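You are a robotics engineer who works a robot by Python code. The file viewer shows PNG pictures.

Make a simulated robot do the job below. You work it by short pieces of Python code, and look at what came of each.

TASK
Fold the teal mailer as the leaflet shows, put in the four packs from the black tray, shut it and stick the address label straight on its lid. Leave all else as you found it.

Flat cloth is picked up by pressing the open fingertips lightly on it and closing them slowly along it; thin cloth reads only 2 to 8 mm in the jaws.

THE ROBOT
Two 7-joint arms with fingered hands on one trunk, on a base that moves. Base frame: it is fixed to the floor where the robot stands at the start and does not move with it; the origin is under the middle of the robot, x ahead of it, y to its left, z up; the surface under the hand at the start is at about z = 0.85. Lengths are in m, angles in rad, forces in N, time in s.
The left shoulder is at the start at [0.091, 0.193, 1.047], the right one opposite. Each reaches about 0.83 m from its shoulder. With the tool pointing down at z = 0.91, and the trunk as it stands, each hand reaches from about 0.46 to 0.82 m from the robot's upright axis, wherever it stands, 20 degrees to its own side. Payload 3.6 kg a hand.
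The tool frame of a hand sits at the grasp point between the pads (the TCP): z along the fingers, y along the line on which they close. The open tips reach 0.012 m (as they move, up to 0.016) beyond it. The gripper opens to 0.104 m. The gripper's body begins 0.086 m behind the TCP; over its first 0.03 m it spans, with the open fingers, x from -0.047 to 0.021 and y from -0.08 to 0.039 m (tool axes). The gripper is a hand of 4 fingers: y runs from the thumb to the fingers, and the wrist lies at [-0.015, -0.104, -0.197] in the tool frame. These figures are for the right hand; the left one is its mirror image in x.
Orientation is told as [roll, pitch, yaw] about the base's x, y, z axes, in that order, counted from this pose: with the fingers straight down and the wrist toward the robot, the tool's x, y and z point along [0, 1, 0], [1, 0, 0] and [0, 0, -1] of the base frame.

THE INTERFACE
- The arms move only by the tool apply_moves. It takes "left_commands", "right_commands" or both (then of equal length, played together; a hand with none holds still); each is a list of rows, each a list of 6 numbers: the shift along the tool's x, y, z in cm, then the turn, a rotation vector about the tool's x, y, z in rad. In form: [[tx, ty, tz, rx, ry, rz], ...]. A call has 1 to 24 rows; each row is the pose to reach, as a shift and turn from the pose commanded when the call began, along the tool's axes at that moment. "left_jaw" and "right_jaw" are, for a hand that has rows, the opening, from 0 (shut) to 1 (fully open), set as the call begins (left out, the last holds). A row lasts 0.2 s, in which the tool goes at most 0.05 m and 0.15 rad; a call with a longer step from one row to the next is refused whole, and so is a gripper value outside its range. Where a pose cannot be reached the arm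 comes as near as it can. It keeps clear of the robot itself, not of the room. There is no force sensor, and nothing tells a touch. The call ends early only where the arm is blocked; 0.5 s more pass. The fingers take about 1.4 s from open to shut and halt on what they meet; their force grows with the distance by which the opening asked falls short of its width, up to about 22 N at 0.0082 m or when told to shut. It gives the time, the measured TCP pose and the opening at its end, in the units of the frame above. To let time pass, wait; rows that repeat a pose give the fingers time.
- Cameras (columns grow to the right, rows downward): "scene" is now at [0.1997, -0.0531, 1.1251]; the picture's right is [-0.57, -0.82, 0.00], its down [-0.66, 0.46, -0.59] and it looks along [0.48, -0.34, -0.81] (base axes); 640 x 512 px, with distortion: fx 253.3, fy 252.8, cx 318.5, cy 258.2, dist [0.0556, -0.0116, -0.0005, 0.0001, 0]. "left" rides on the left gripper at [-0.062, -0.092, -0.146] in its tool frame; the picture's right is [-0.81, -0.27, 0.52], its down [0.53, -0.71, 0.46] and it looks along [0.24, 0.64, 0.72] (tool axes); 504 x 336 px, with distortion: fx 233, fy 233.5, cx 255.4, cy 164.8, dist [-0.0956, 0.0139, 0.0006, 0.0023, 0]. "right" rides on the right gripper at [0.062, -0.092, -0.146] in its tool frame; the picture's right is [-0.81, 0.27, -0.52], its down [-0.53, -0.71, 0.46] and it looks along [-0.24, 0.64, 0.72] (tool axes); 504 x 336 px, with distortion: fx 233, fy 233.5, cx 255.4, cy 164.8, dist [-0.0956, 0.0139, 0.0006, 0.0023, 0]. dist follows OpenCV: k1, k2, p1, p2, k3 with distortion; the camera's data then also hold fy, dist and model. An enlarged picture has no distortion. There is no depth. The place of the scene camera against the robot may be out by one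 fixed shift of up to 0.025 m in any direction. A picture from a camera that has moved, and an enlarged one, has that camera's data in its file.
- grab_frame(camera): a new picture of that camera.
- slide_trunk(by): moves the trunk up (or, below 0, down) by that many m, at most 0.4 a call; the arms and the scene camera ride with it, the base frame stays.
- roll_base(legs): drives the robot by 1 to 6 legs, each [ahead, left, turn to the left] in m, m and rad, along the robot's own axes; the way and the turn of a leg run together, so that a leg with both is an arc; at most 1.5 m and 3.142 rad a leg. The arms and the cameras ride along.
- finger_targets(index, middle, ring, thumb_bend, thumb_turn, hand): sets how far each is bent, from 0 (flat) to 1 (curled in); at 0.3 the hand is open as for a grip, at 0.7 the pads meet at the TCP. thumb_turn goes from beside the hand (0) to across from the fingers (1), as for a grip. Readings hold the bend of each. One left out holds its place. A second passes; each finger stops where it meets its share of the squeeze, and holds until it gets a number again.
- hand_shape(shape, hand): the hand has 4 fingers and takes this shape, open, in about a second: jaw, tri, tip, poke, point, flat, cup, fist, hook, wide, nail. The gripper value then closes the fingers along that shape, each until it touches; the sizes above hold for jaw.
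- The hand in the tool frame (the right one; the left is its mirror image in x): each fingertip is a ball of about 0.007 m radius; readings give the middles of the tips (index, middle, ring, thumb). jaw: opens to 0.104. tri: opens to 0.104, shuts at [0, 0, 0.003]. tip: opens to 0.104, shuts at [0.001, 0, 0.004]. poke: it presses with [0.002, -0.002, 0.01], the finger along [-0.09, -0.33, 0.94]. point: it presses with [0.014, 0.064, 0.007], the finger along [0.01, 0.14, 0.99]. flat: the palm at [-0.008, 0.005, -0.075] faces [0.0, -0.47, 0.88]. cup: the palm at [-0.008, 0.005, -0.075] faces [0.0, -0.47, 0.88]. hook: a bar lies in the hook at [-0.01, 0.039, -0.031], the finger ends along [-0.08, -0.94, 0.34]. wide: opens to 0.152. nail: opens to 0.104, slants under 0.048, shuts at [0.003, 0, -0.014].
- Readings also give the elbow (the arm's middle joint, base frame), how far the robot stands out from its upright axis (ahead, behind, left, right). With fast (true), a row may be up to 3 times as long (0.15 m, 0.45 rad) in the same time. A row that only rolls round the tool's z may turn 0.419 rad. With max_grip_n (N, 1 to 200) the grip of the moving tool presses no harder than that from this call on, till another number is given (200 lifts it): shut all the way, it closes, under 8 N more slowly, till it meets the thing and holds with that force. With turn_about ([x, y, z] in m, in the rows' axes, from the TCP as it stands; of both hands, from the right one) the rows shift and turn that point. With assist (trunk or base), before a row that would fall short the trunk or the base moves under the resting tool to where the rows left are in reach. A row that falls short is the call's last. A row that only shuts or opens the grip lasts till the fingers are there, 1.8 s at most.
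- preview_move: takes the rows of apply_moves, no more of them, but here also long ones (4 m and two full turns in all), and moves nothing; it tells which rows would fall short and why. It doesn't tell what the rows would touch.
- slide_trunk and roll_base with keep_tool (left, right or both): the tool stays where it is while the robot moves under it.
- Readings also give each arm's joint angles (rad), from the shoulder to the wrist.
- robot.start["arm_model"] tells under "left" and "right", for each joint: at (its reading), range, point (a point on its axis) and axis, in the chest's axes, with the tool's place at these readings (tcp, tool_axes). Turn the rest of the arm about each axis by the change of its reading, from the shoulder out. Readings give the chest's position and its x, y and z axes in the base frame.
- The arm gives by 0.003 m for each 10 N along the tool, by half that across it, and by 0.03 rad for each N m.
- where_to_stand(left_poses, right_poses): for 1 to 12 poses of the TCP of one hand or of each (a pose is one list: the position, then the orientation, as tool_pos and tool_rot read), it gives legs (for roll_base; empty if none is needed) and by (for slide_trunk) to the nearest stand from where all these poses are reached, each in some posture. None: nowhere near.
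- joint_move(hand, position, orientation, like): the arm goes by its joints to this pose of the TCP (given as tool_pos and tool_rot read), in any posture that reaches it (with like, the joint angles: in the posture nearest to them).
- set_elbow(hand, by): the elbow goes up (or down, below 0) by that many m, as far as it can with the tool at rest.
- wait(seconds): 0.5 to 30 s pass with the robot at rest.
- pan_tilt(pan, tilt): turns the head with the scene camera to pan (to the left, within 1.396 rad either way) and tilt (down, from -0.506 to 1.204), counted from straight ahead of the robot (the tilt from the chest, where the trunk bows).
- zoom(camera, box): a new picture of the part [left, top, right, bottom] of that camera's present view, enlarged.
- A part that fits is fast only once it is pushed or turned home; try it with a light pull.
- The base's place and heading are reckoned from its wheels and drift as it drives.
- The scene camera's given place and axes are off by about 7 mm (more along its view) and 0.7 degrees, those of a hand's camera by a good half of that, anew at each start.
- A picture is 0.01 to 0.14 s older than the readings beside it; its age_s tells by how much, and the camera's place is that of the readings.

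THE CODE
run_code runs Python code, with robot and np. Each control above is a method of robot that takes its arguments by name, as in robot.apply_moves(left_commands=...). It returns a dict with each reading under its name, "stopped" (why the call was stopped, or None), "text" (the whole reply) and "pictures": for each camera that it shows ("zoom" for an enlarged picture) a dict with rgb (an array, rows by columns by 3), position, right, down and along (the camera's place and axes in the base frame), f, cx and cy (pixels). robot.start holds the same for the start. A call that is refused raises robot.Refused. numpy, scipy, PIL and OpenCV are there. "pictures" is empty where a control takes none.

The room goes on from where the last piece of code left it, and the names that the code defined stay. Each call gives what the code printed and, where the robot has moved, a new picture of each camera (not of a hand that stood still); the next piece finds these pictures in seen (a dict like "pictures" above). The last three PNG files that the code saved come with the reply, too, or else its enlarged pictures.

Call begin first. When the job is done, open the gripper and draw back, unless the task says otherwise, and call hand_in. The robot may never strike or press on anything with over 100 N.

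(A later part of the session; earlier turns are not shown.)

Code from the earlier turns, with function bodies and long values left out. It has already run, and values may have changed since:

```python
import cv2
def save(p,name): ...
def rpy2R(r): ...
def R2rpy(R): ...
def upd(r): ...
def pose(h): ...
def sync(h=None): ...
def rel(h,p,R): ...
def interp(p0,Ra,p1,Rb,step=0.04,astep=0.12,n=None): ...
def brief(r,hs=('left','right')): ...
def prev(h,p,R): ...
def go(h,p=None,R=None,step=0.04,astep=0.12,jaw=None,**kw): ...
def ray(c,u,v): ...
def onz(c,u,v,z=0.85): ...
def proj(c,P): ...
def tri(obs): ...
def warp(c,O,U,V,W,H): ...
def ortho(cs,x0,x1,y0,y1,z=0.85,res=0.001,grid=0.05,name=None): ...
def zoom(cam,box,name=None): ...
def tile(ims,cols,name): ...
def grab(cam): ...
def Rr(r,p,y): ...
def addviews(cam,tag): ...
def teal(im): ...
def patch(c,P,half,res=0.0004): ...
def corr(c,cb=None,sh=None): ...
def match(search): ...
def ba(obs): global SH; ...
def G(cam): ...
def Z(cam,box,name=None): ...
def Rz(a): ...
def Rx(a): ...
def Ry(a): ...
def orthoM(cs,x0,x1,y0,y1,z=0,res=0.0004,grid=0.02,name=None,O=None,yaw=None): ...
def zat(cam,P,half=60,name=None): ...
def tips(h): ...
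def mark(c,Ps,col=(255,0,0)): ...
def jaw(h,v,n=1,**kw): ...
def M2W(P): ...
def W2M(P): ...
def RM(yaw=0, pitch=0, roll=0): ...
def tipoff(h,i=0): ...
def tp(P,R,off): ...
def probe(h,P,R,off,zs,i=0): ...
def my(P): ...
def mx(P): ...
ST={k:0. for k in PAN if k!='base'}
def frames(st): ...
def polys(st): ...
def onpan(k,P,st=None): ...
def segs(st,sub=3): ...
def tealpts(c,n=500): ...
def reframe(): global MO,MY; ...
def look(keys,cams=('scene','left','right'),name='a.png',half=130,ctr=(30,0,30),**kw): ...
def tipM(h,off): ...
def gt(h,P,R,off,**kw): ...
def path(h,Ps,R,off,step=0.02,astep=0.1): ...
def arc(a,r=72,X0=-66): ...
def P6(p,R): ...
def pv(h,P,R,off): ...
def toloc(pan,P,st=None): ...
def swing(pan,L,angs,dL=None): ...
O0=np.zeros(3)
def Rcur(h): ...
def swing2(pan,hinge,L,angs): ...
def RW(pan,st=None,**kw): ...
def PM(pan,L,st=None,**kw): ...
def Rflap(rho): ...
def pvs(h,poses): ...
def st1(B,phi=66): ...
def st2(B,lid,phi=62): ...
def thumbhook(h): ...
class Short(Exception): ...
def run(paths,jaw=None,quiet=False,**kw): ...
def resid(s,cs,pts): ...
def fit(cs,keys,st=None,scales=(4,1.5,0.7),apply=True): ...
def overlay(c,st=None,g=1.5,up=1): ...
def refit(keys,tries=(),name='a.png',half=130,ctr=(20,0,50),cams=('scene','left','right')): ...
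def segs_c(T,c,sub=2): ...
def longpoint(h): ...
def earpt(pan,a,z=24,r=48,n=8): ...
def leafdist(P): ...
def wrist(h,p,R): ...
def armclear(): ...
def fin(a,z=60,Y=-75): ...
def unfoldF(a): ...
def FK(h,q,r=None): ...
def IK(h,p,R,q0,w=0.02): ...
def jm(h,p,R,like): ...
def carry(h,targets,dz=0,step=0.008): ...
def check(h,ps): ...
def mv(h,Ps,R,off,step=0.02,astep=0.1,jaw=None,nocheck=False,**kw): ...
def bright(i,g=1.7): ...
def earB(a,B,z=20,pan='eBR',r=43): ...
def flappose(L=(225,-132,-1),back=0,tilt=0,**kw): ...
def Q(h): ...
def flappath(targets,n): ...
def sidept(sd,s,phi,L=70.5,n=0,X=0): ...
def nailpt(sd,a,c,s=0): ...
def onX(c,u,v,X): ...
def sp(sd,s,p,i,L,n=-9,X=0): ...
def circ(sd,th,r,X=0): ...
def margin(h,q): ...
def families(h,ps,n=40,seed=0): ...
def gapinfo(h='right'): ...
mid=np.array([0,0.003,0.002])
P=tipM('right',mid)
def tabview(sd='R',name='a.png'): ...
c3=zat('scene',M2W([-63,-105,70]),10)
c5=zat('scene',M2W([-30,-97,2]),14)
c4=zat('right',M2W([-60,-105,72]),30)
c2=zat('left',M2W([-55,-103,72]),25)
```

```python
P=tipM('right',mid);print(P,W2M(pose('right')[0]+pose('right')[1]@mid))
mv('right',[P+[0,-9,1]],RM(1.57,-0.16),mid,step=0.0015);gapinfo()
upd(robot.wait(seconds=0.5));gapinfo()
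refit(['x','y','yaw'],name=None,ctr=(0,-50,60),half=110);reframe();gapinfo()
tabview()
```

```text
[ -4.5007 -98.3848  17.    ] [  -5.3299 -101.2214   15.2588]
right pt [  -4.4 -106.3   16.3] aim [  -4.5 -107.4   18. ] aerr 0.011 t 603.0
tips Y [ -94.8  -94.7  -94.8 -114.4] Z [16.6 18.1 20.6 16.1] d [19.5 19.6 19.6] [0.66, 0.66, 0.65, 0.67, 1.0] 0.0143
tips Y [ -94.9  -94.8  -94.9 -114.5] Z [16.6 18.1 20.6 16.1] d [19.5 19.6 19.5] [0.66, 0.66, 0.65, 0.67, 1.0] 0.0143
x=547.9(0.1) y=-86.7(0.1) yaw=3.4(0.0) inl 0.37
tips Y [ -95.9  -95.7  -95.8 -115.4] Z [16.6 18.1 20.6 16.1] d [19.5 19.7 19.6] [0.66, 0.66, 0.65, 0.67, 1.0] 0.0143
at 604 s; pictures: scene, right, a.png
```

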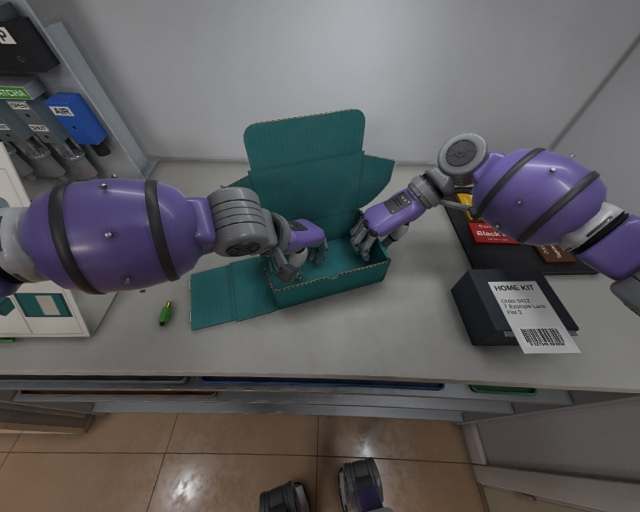

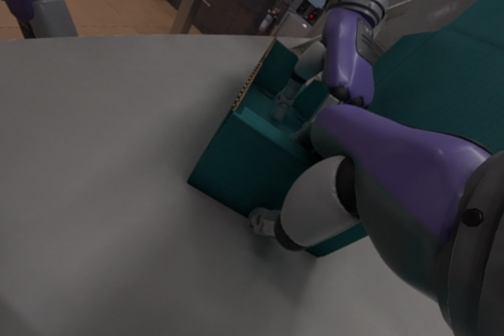

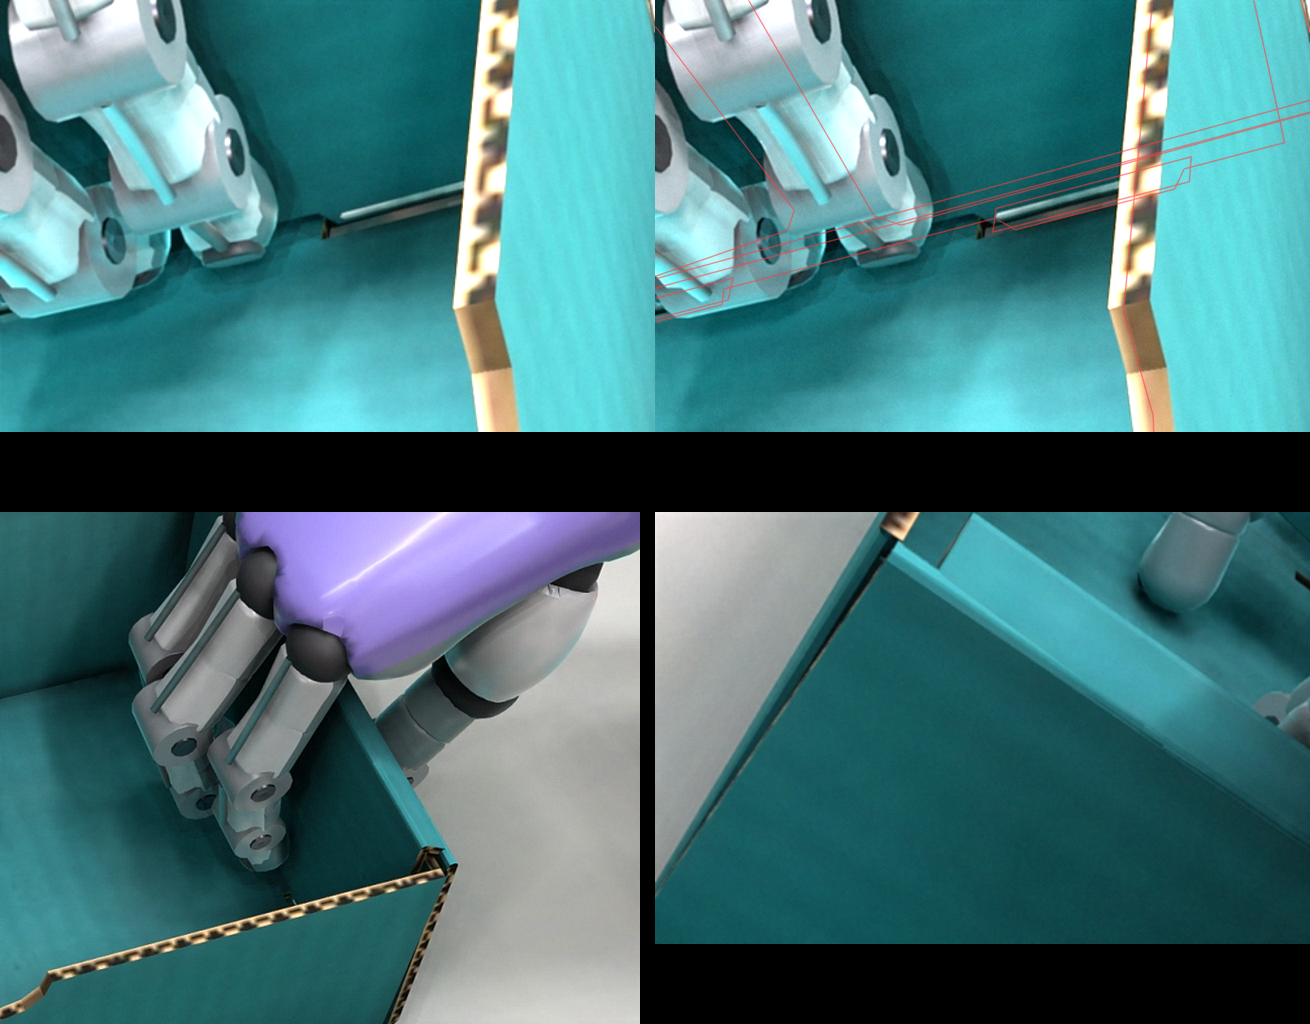

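```python
P=tipM('right',mid);print(P)
mv('right',[P+[0,1,-1.5]],RM(1.57,0.12),mid,astep=0.05);gapinfo()
upd(robot.wait(seconds=0.5));gapinfo()
tabview()
```

```text
[  -5.8334 -108.324    18.    ]
right pt [  -5.8 -105.6   15.9] aim [  -5.8 -107.3   16.5] aerr 0.011 t 605.2
tips Y [ -95.5  -96.4  -95.6 -114.3] Z [13.2 14.1 17.8 16.2] d [18.8 18.  18.8] [0.67, 0.67, 0.67, 0.68, 1.0] 0.0123
tips Y [ -95.3  -95.3  -95.5 -114.2] Z [13.5 15.2 18.  16.6] d [18.9 18.9 18.6] [0.67, 0.67, 0.66, 0.72, 1.0] 0.0113
at 606 s; pictures: scene, right, a.png
```

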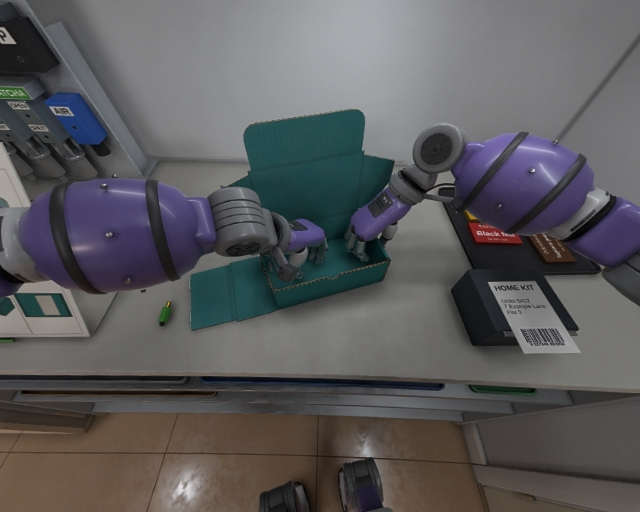

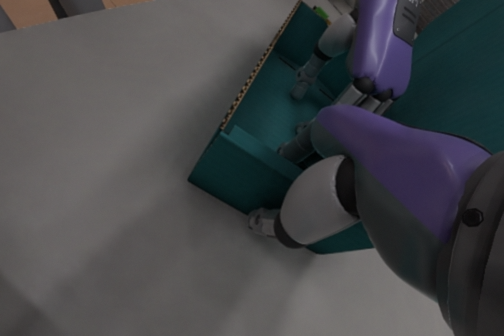

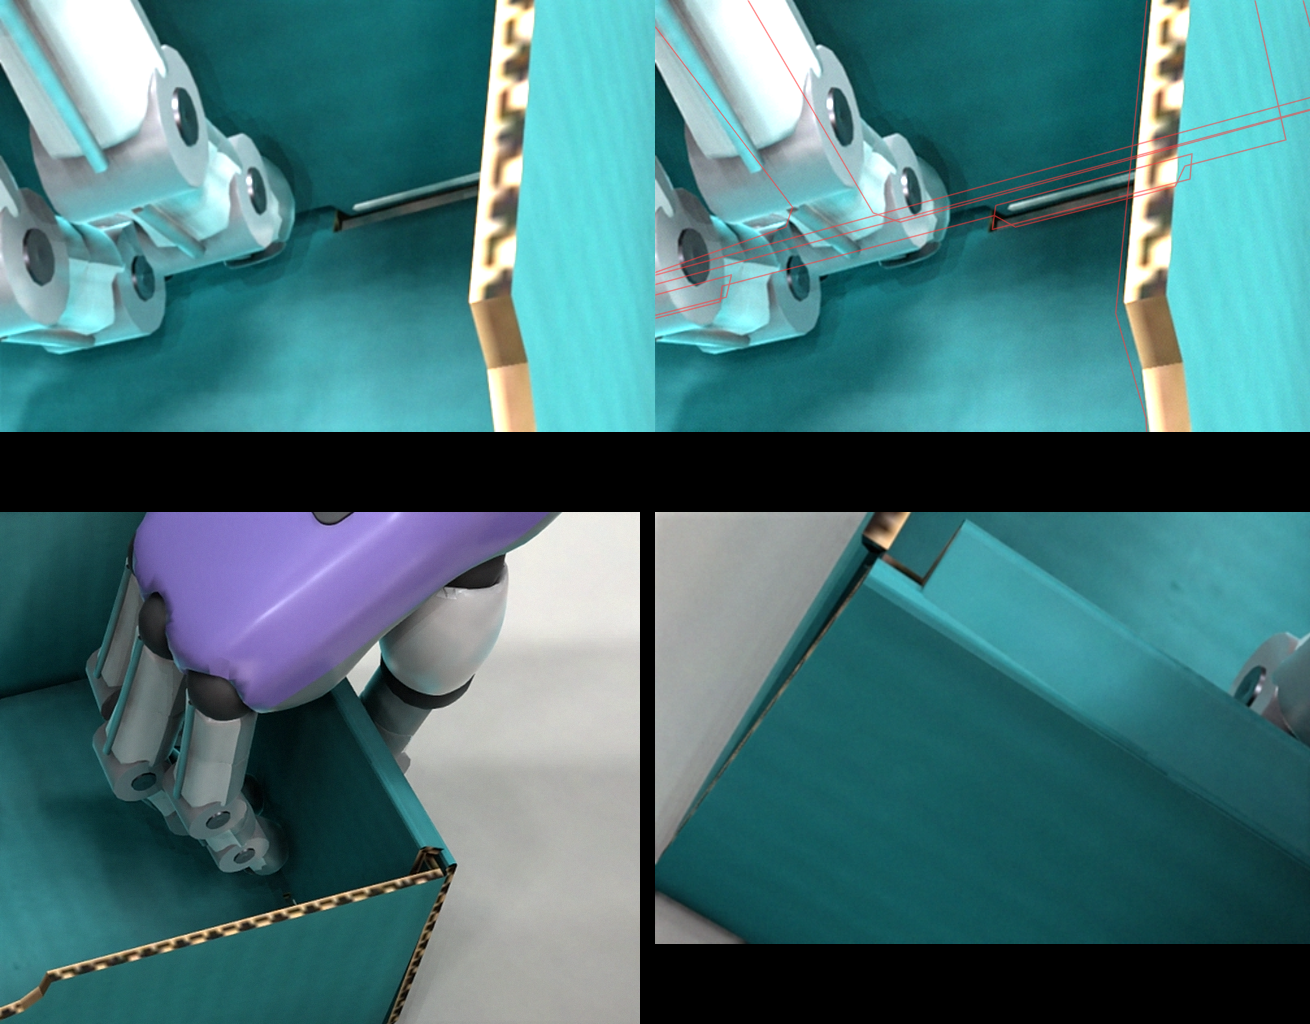

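```python
P=tipM('right',O0);print(P)
mv('right',[[P[0],-105,P[2]]],RM(1.57,0.05),O0,astep=0.05)
jaw('right',0.25,n=2);upd(robot.wait(seconds=1));gapinfo()
tabview()
```

```text
[  -5.8356 -110.063    18.8448]
right pt [  -6.3 -108.5   17.7] aim [  -5.8 -105.    18.8] aerr 0.006 t 606.6
tips Y [ -84.7  -84.6  -83.6 -125.5] Z [14.1 13.1 18.  17.2] d [40.8 40.9 41.9] [0.6, 0.6, 0.6, 0.61, 1.0] 0.0245
at 609 s; pictures: scene, right, a.png
```

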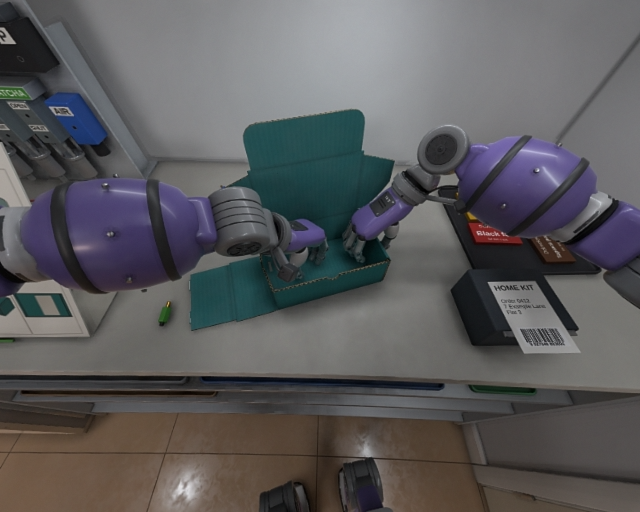

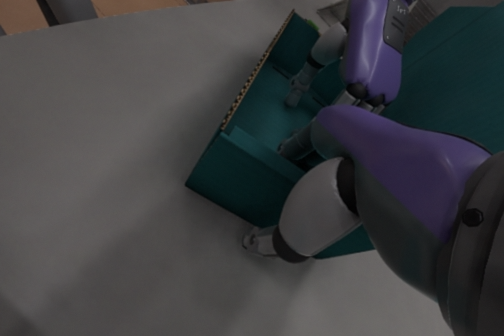

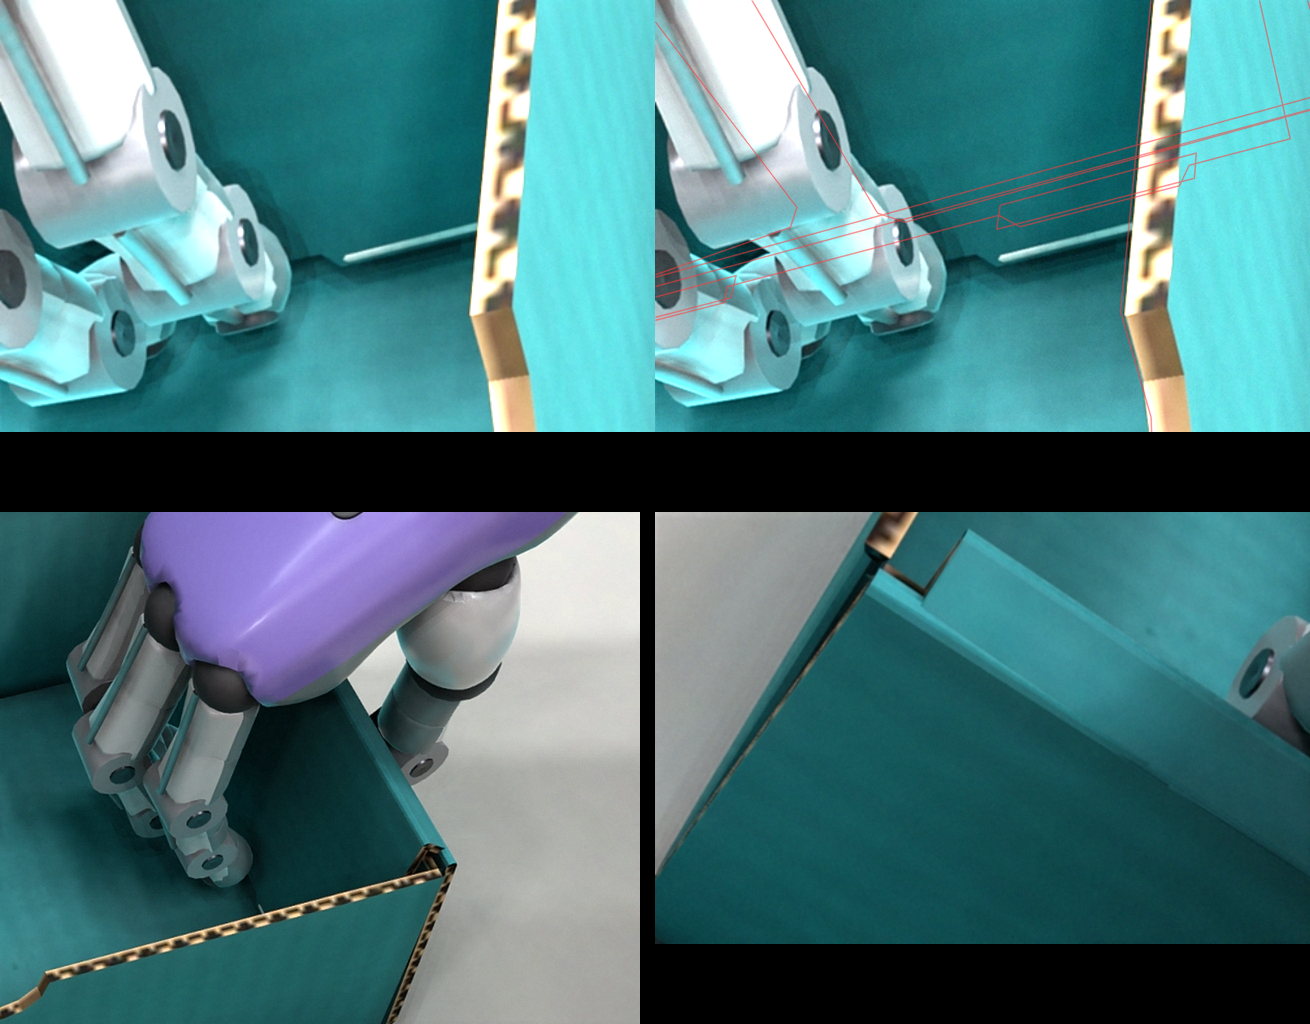

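```python
jaw('right',0.5,n=2);upd(robot.wait(seconds=1));gapinfo()
tabview()
```

```text
tips Y [ -71.8  -70.8  -72.4 -138.6] Z [13.2 12.2 18.  17.6] d [66.8 67.7 66.2] [0.5, 0.5, 0.5, 0.51, 1.0] 0.0522
at 612 s; pictures: scene, right, a.png
```

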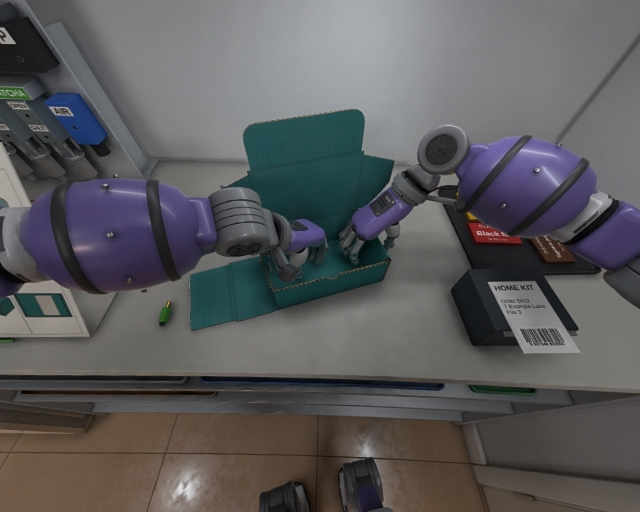

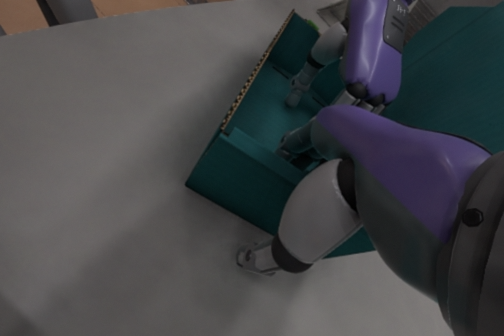

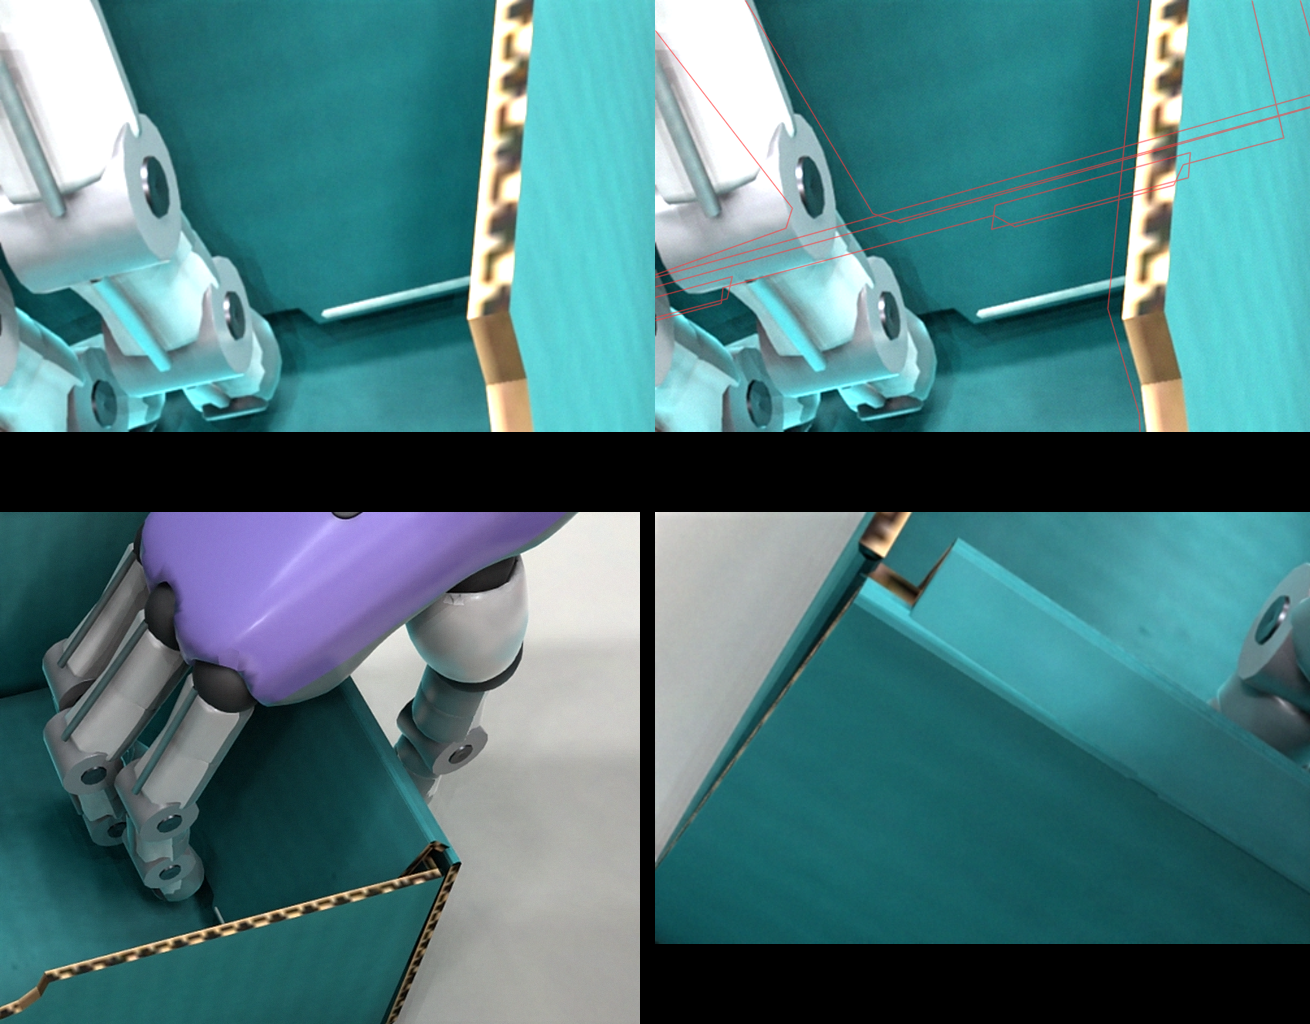

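```python
RHl=Rcur('left')
P=tipM('left',O0)
mv('left',[[P[0],P[1],30],[-12,25,120]],RHl,O0,step=0.02)
mv('left',[[-90,10,150]],RM(-0.7,0),O0,step=0.025)
upd(robot.hand_shape(shape='point',hand='left'));r=upd(robot.wait(seconds=0.5));print(r['left_fingertips'],r['left_bend'])
OLp=tipoff('left',0)
mv('left',[[-52,-90,125]],RM(-0.7,0),OLp,step=0.025)
armclear()
ST.update(sR=88,pR=58,iR=105)
refit(['x','y','yaw','sR','F'],name='a.png',ctr=(-20,-80,60),half=80);reframe()
```

```text
left pt [-12.8  24.1 121. ] aim [-12  25 120] aerr 0.003 t 613.6
left pt [-90.7   9.4 150.9] aim [-90  10 150] aerr 0.012 t 614.8
[[-0.0138, 0.0635, -0.0007], [0.0098, -0.0074, -0.0577], [0.0248, -0.01, -0.063], [-0.0172, 0.0315, -0.0267]] [0.29, 1.0, 1.0, 0.98, 0.87]
left pt [-53.4 -89.9 127.8] aim [-52 -90 125] aerr 0.010 t 617.9
left forearm axis to leaflet 0.207 wrist [ 0.384 -0.054  1.174] elbow [0.4646 0.2244 1.1864] | right elbow [0.3145, -0.4193, 1.06]
x=547.5(0.1) y=-93.1(0.1) yaw=4.0(0.1) sR=90.5(0.2) F=91.5(0.1) inl 0.43
at 618 s; pictures: scene, left, a.png
```

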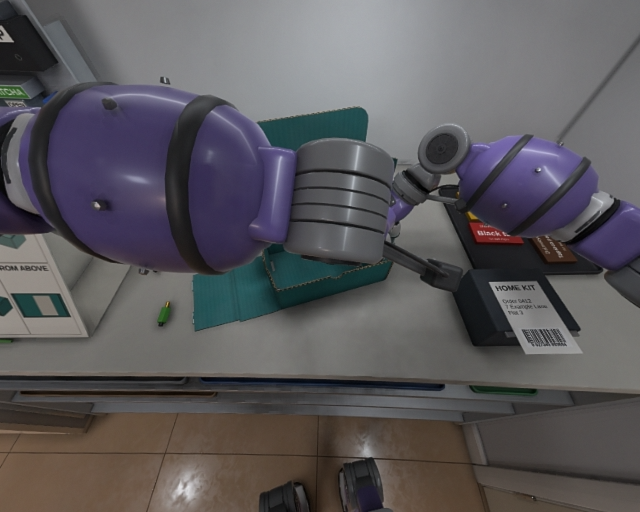

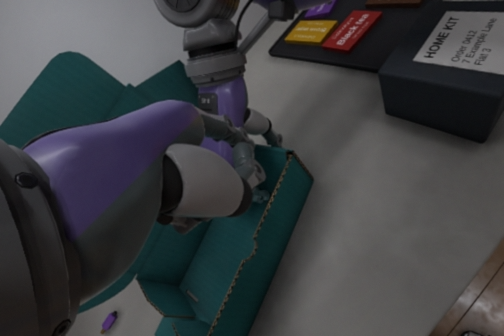

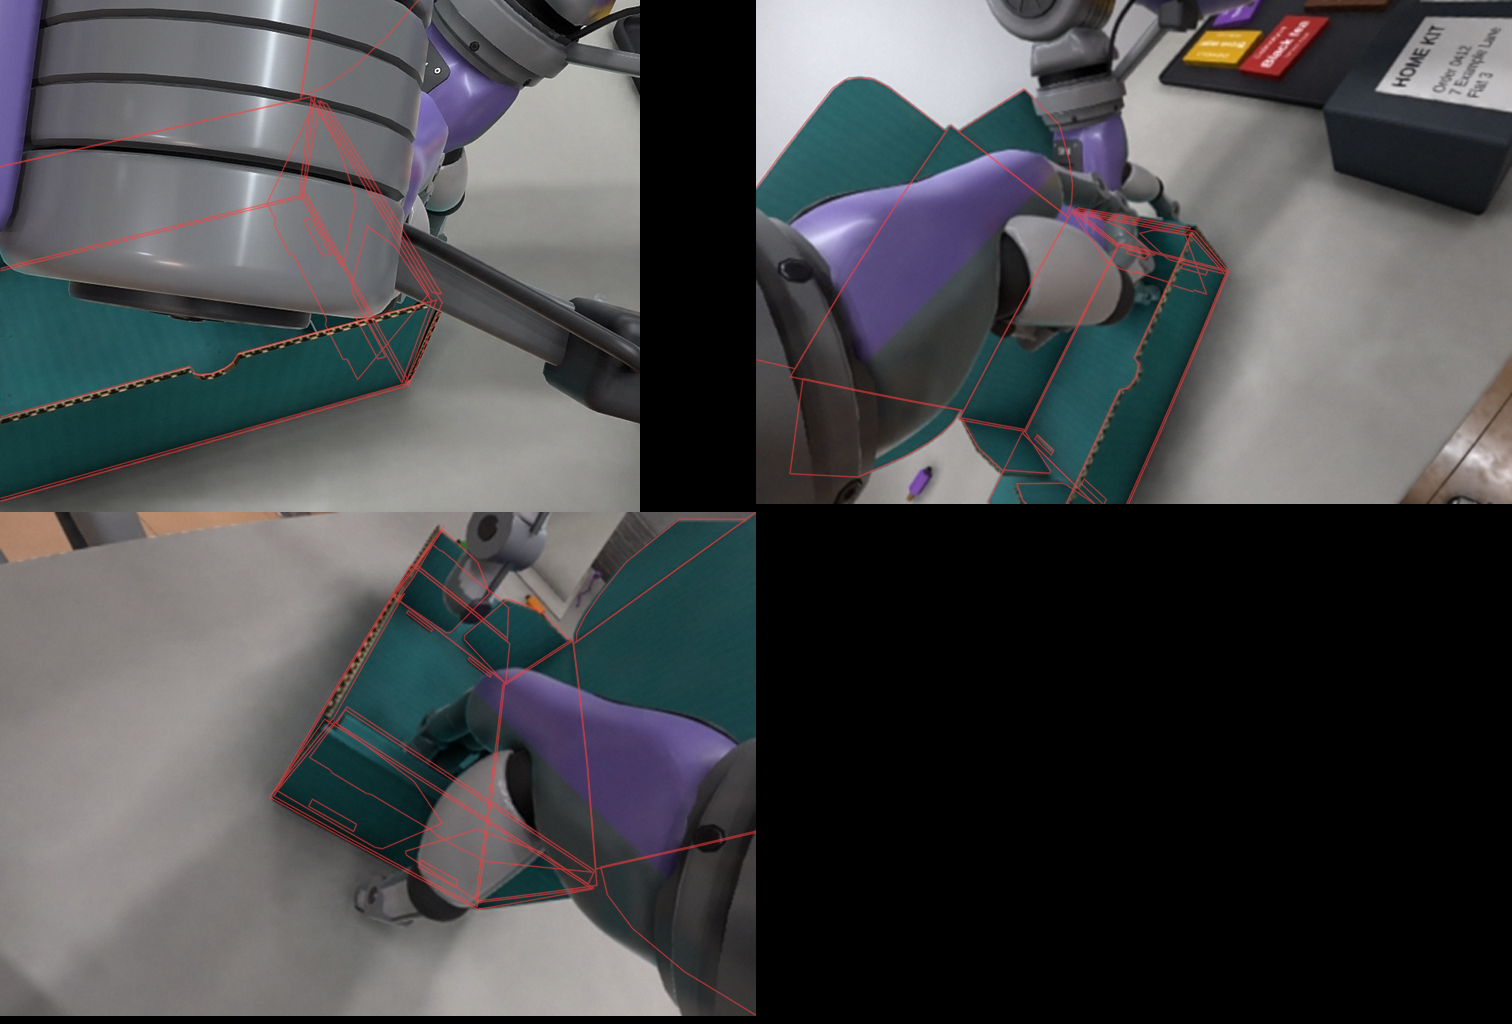

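```python
gapinfo()
c4=zat('right',M2W([-55,-105,72]),45);c2=zat('left',M2W([-55,-103,72]),42)
ST.update(sR=88,pR=58,iR=100)
tile([bright(c4,2.5),bright(c2,3),overlay(c4,g=2.5),overlay(c2,g=3)],2,'a.png')
```

```text
tips Y [ -66.6  -65.7  -66.5 -133.4] Z [12.1 11.1 16.6 16.5] d [66.8 67.6 66.9] [0.5, 0.5, 0.5, 0.51, 1.0] 0.0519
at 618 s; pictures: a.png
```

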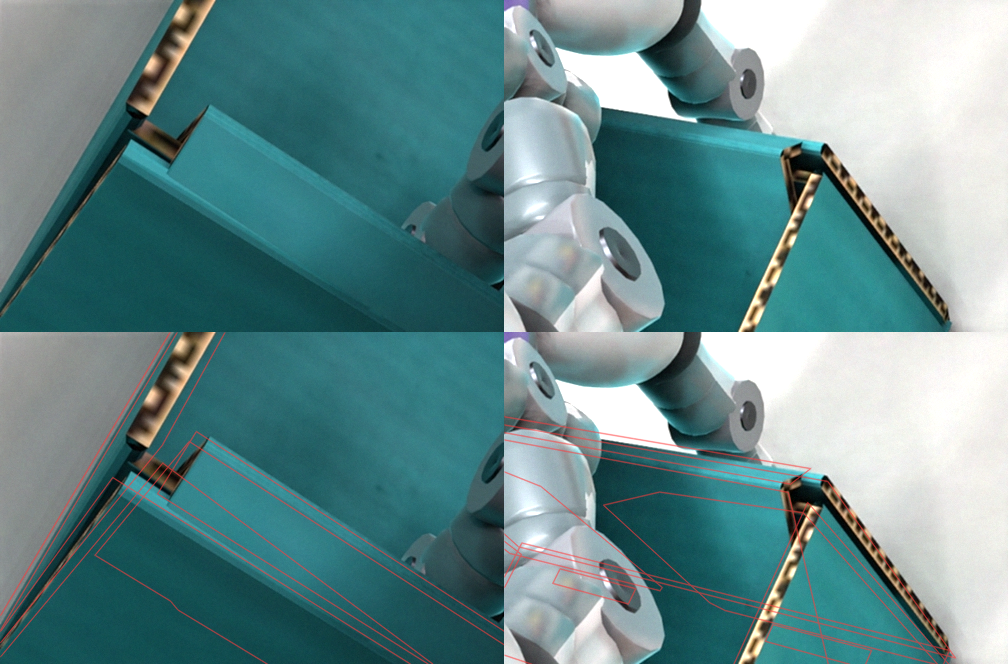

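```python
Rp=RM(-0.7,0)
mv('left',[[-52,-103.5,95],[-52,-103.5,85]],Rp,OLp,step=0.01)
print(W2M(tips('left'))[0].round(1))
ims=[]
for z in (79,73):
    mv('left',[[-52,-103.5,z]],Rp,OLp,step=0.003);print(W2M(tips('left'))[0].round(1))
    ims+=[bright(zat('right',M2W([-55,-105,72]),55),2.5),bright(zat('left',M2W([-58,-103,72]),42),3)]
tile(ims,2,'a.png')
```

```text
left pt [ -53.2 -104.1   87.4] aim [ -52.  -103.5   85. ] aerr 0.004 t 619.6
[ -53.2 -104.1   87.4]
left pt [ -51.9 -105.7   84. ] aim [ -52.  -103.5   79. ] aerr 0.023 t 620.6
[ -52.  -106.3   84. ]
left pt [ -53.9 -107.7   83.3] aim [ -52.  -103.5   73. ] aerr 0.041 t 621.7
[ -53.1 -109.8   83.8]
at 622 s; pictures: scene, left, a.png
```

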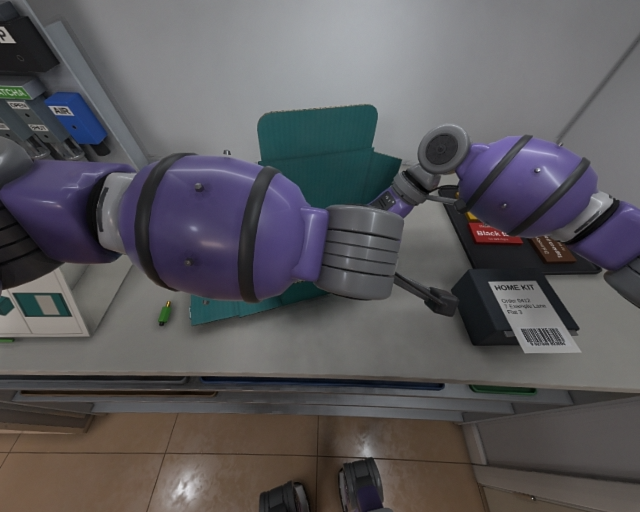

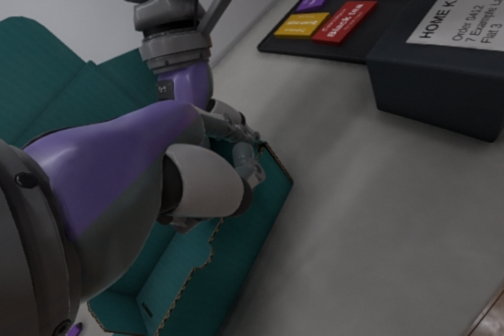

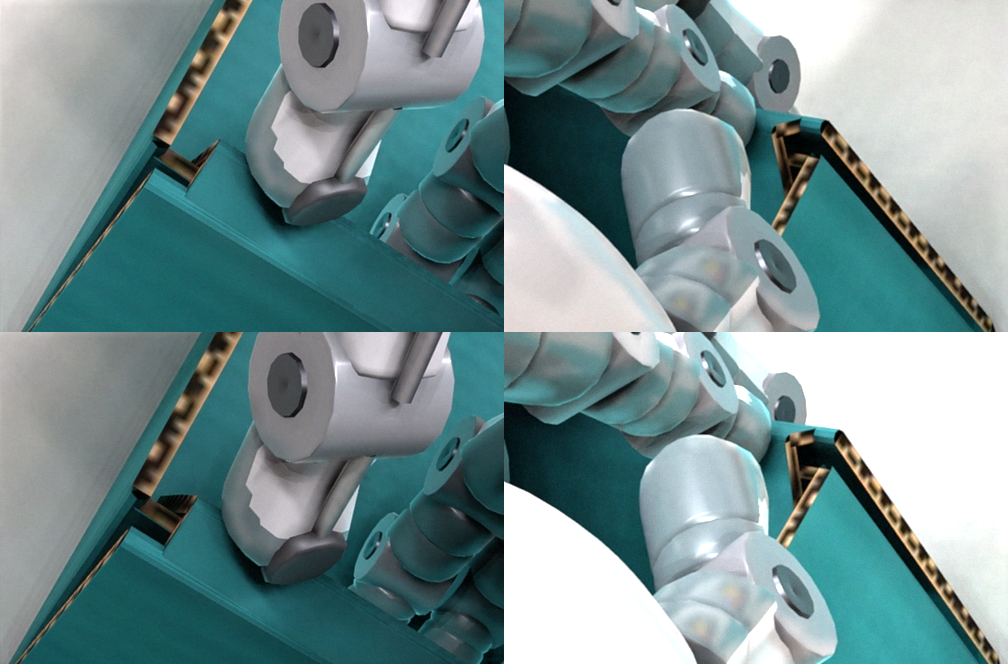

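```python
Rp=RM(-0.7,0)
mv('left',[[-52,-103.5,80],[-52,-102,90]],Rp,OLp,step=0.005)
mv('left',[[-52,-102,84]],Rp,OLp,step=0.003);print(W2M(tips('left'))[0].round(1))
ims=[]
for P in ([-54,-97,78],[-57,-94,70]):
    mv('left',[P],Rp,OLp,step=0.003);print(W2M(tips('left'))[0].round(1))
    ims+=[bright(zat('right',M2W([-55,-105,72]),55),2.5),bright(zat('left',M2W([-58,-103,72]),42),3)]
tile(ims,2,'a.png');gapinfo()
```

```text
left pt [ -52.2 -102.7   92.2] aim [ -52 -102   90] aerr 0.007 t 623.1
left pt [ -52.7 -103.8   85.6] aim [ -52 -102   84] aerr 0.006 t 624.0
[ -53.4 -102.7   84.8]
left pt [-54.8 -97.4  79.8] aim [-54 -97  78] aerr 0.006 t 624.9
[-55.4 -96.4  79. ]
left pt [-56.7 -94.3  70.7] aim [-57 -94  70] aerr 0.007 t 626.2
[-57.1 -94.2  70.2]
tips Y [ -66.6  -67.2  -66.7 -133.4] Z [12.9 12.3 17.2 17.3] d [66.8 66.2 66.7] [0.5, 0.5, 0.5, 0.51, 1.0] 0.0524
at 626 s; pictures: scene, left, a.png
```

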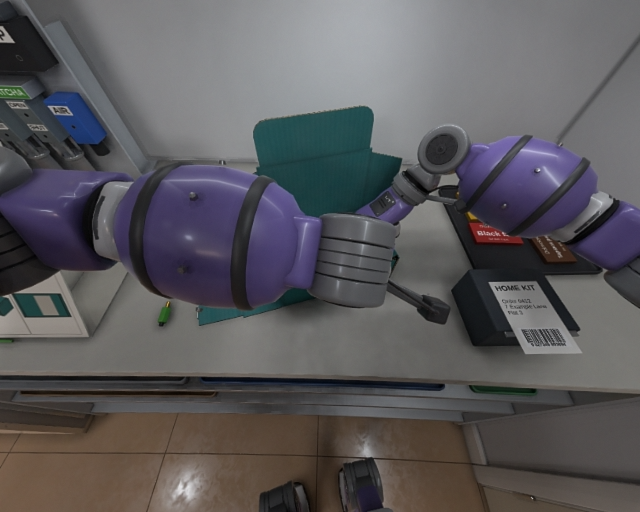

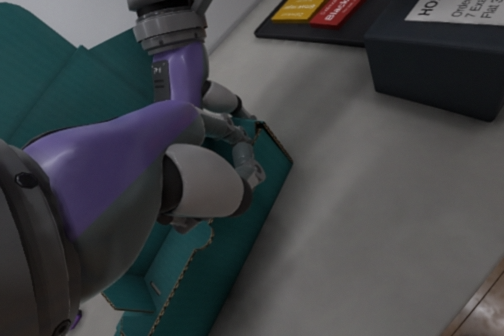

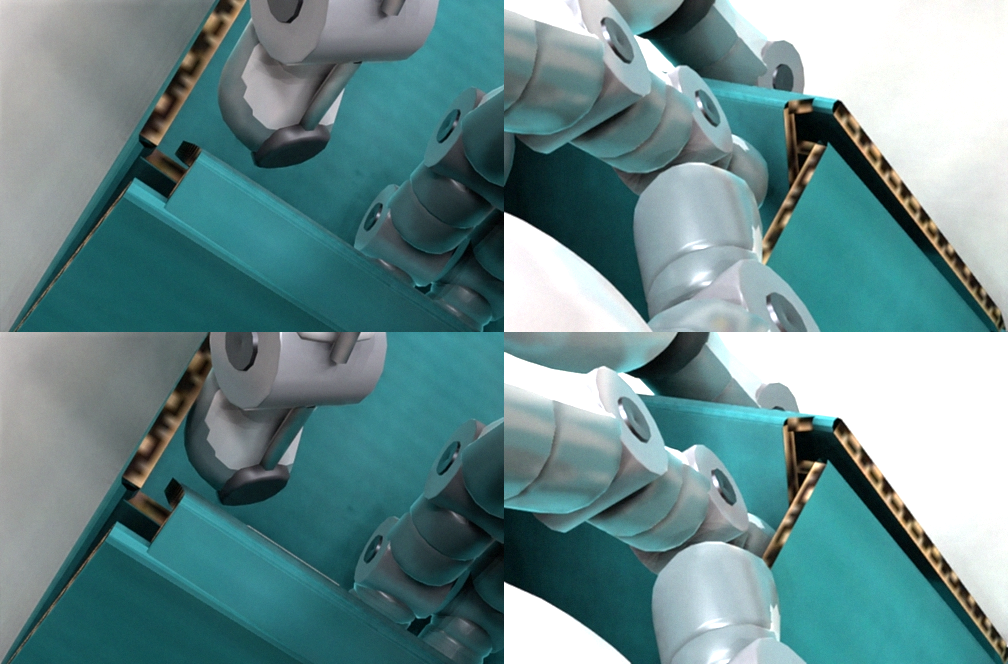

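```python
Rp=RM(-0.7,0)
mv('left',[[-55,-92,100],[-60,-60,135],[-70,20,150]],Rp,OLp,step=0.02)
ST.update(sR=86,pR=58,iR=96)
refit(['x','y','yaw','sR','F','B'],[{'y':[-8,-4,0],'yaw':[-3,0,3],'x':[-4,0,4]}],name='b.png',ctr=(-20,-50,60),half=110);reframe();gapinfo()
tabview()
```

```text
left pt [-69.2  18.7 151.1] aim [-70  20 150] aerr 0.006 t 628.7
x=550.5(0.1) y=-100.7(0.1) yaw=2.7(0.1) sR=86.7(0.2) F=90.0(0.2) B=84.9(0.1) inl 0.41
tips Y [ -59.1  -59.3  -58.6 -125.8] Z [12.7 12.1 17.  17.1] d [66.7 66.5 67.3] [0.5, 0.5, 0.5, 0.51, 1.0] 0.0524
at 629 s; pictures: scene, left, b.png, a.png
```

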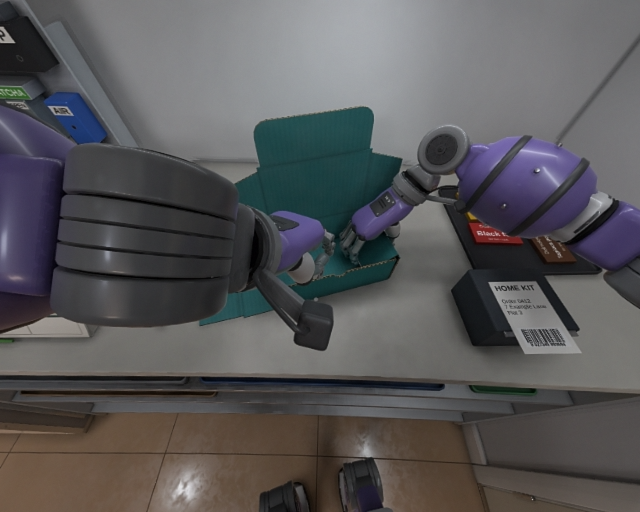

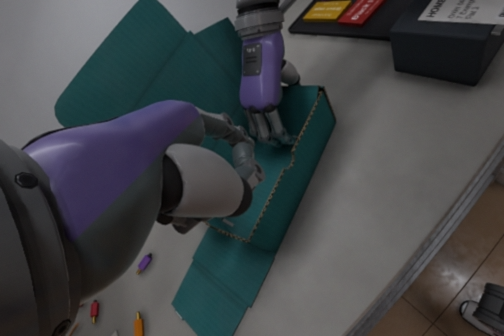

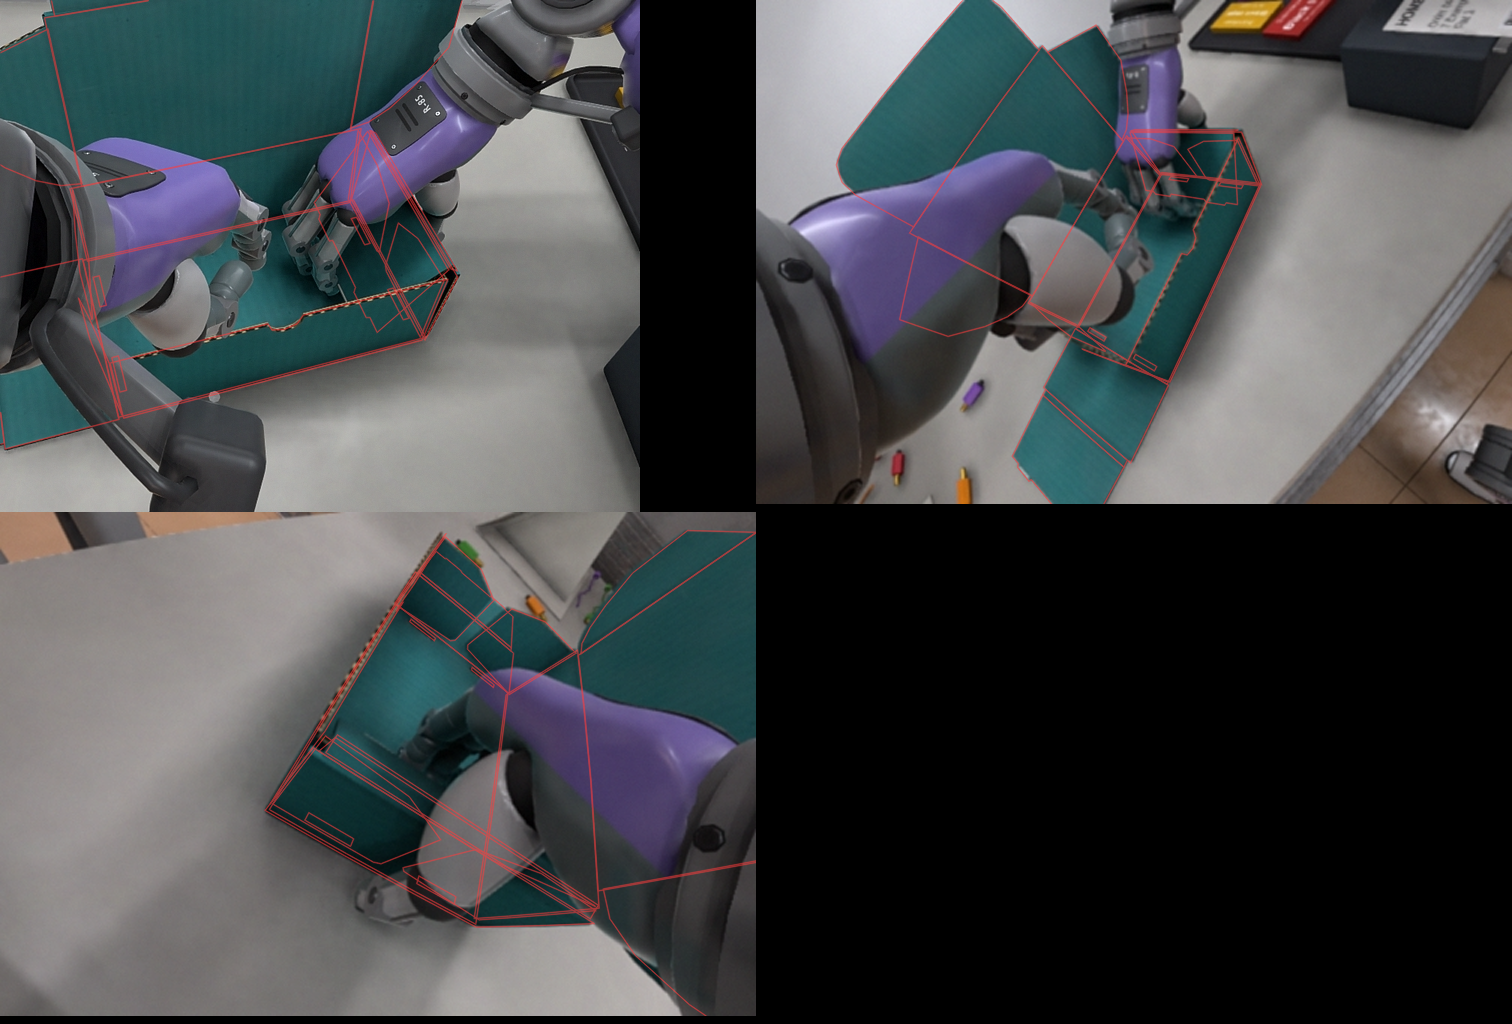

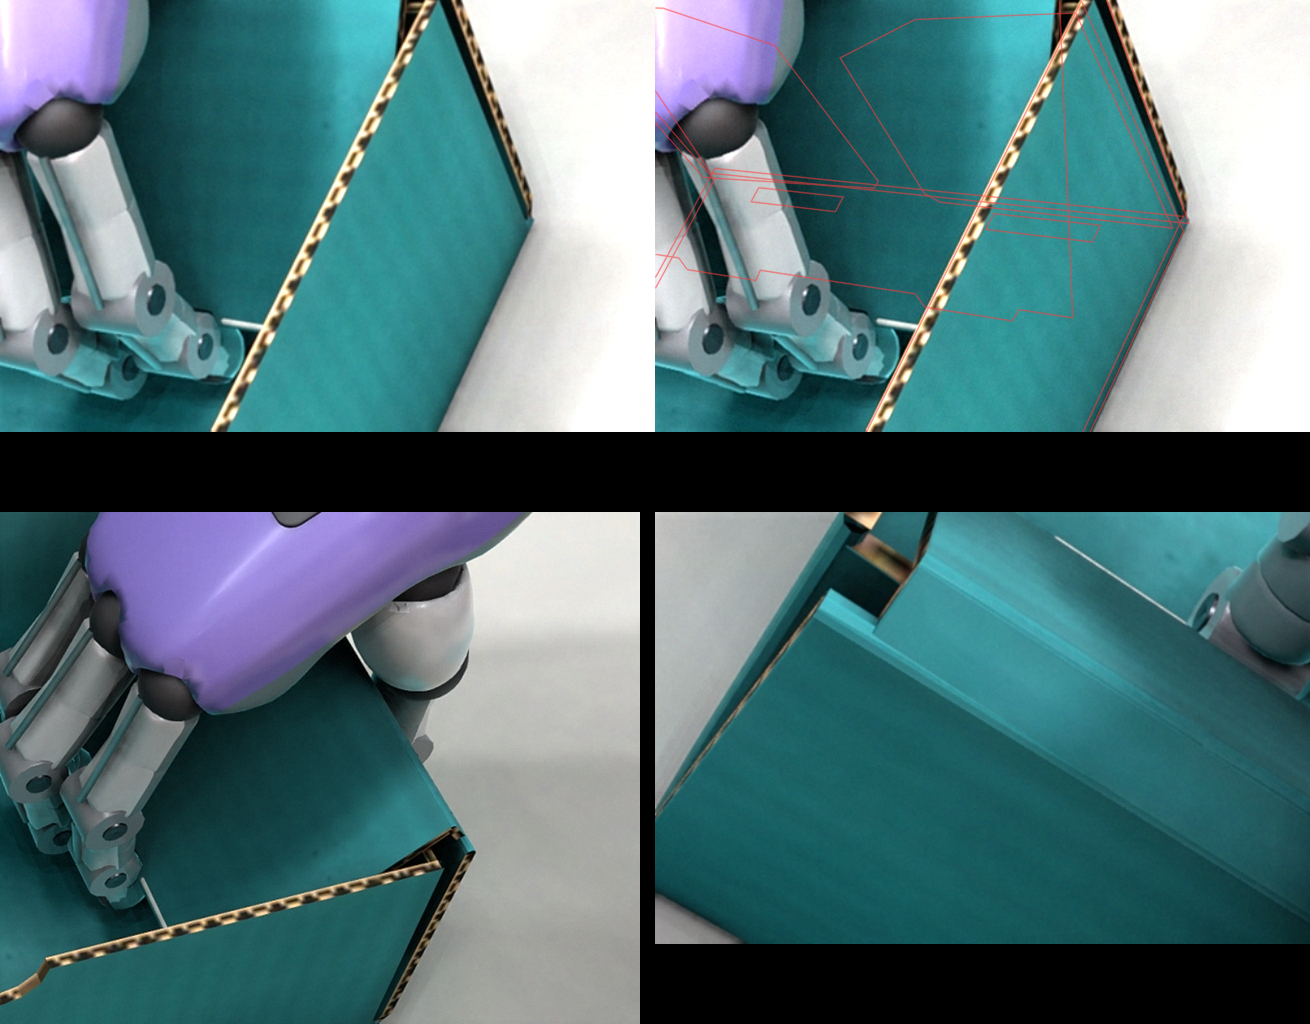

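```python
Rj=RM(1.57,0.0)
P=tipM('right',O0);print(P)
mv('right',[[-5,P[1]-3,P[2]+4]],Rj,O0,step=0.003)
run({'right':path('right',[[-5,-101,24]],Rj,O0,step=0.003)},jaw=0.26);gapinfo()
mv('right',[[-5,-103,50]],Rj,O0,step=0.006);gapinfo()
jaw('right',0.0,n=2,max_grip_n=200);upd(robot.wait(seconds=1));gapinfo()
ST.update(sR=90,pR=62,iR=118)
refit(['x','y','yaw'],[{'y':[-4,0,4,8],'yaw':[-3,0,3]}],name=None,ctr=(-20,-50,60),half=110);reframe();gapinfo();print(tipM('right',O0),W2M(pose('right')[0]))
tabview()
```

```text
[ -6.5005 -90.8823  18.8448]
right pt [ -6.  -94.2  22.6] aim [ -5.  -93.9  22.8] aerr 0.004 t 630.1
right at [  -5.4 -101.1   24.2]
tips Y [ -76.5  -79.5  -77.5 -120.8] Z [20.8 21.9 23.6 22.8] d [44.3 41.3 43.4] [0.58, 0.61, 0.58, 0.57, 1.0] 0.0347
right pt [  -4.5 -103.2   51.2] aim [  -5 -103   50] aerr 0.005 t 632.8
tips Y [ -82.8  -84.2  -81.5 -123.8] Z [47.6 49.  51.5 48.5] d [41.  39.5 42.3] [0.6, 0.62, 0.6, 0.58, 1.0] 0.032
tips Y [ -82.8  -86.   -81.9 -122.4] Z [47.5 49.1 50.9 49. ] d [39.6 36.3 40.5] [0.6, 0.63, 0.6, 0.59, 1.0] 0.0284
x=551.0(0.2) y=-99.2(0.2) yaw=4.9(0.1) inl 0.13
tips Y [ -83.8  -87.7  -84.2 -123.6] Z [47.5 49.1 50.9 49. ] d [39.8 35.9 39.4] [0.6, 0.63, 0.6, 0.59, 1.0] 0.0284
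[  -9.3944 -104.2075   50.    ] [  -8.6827 -104.4152   51.0848]
at 634 s; pictures: scene, right, a.png
```

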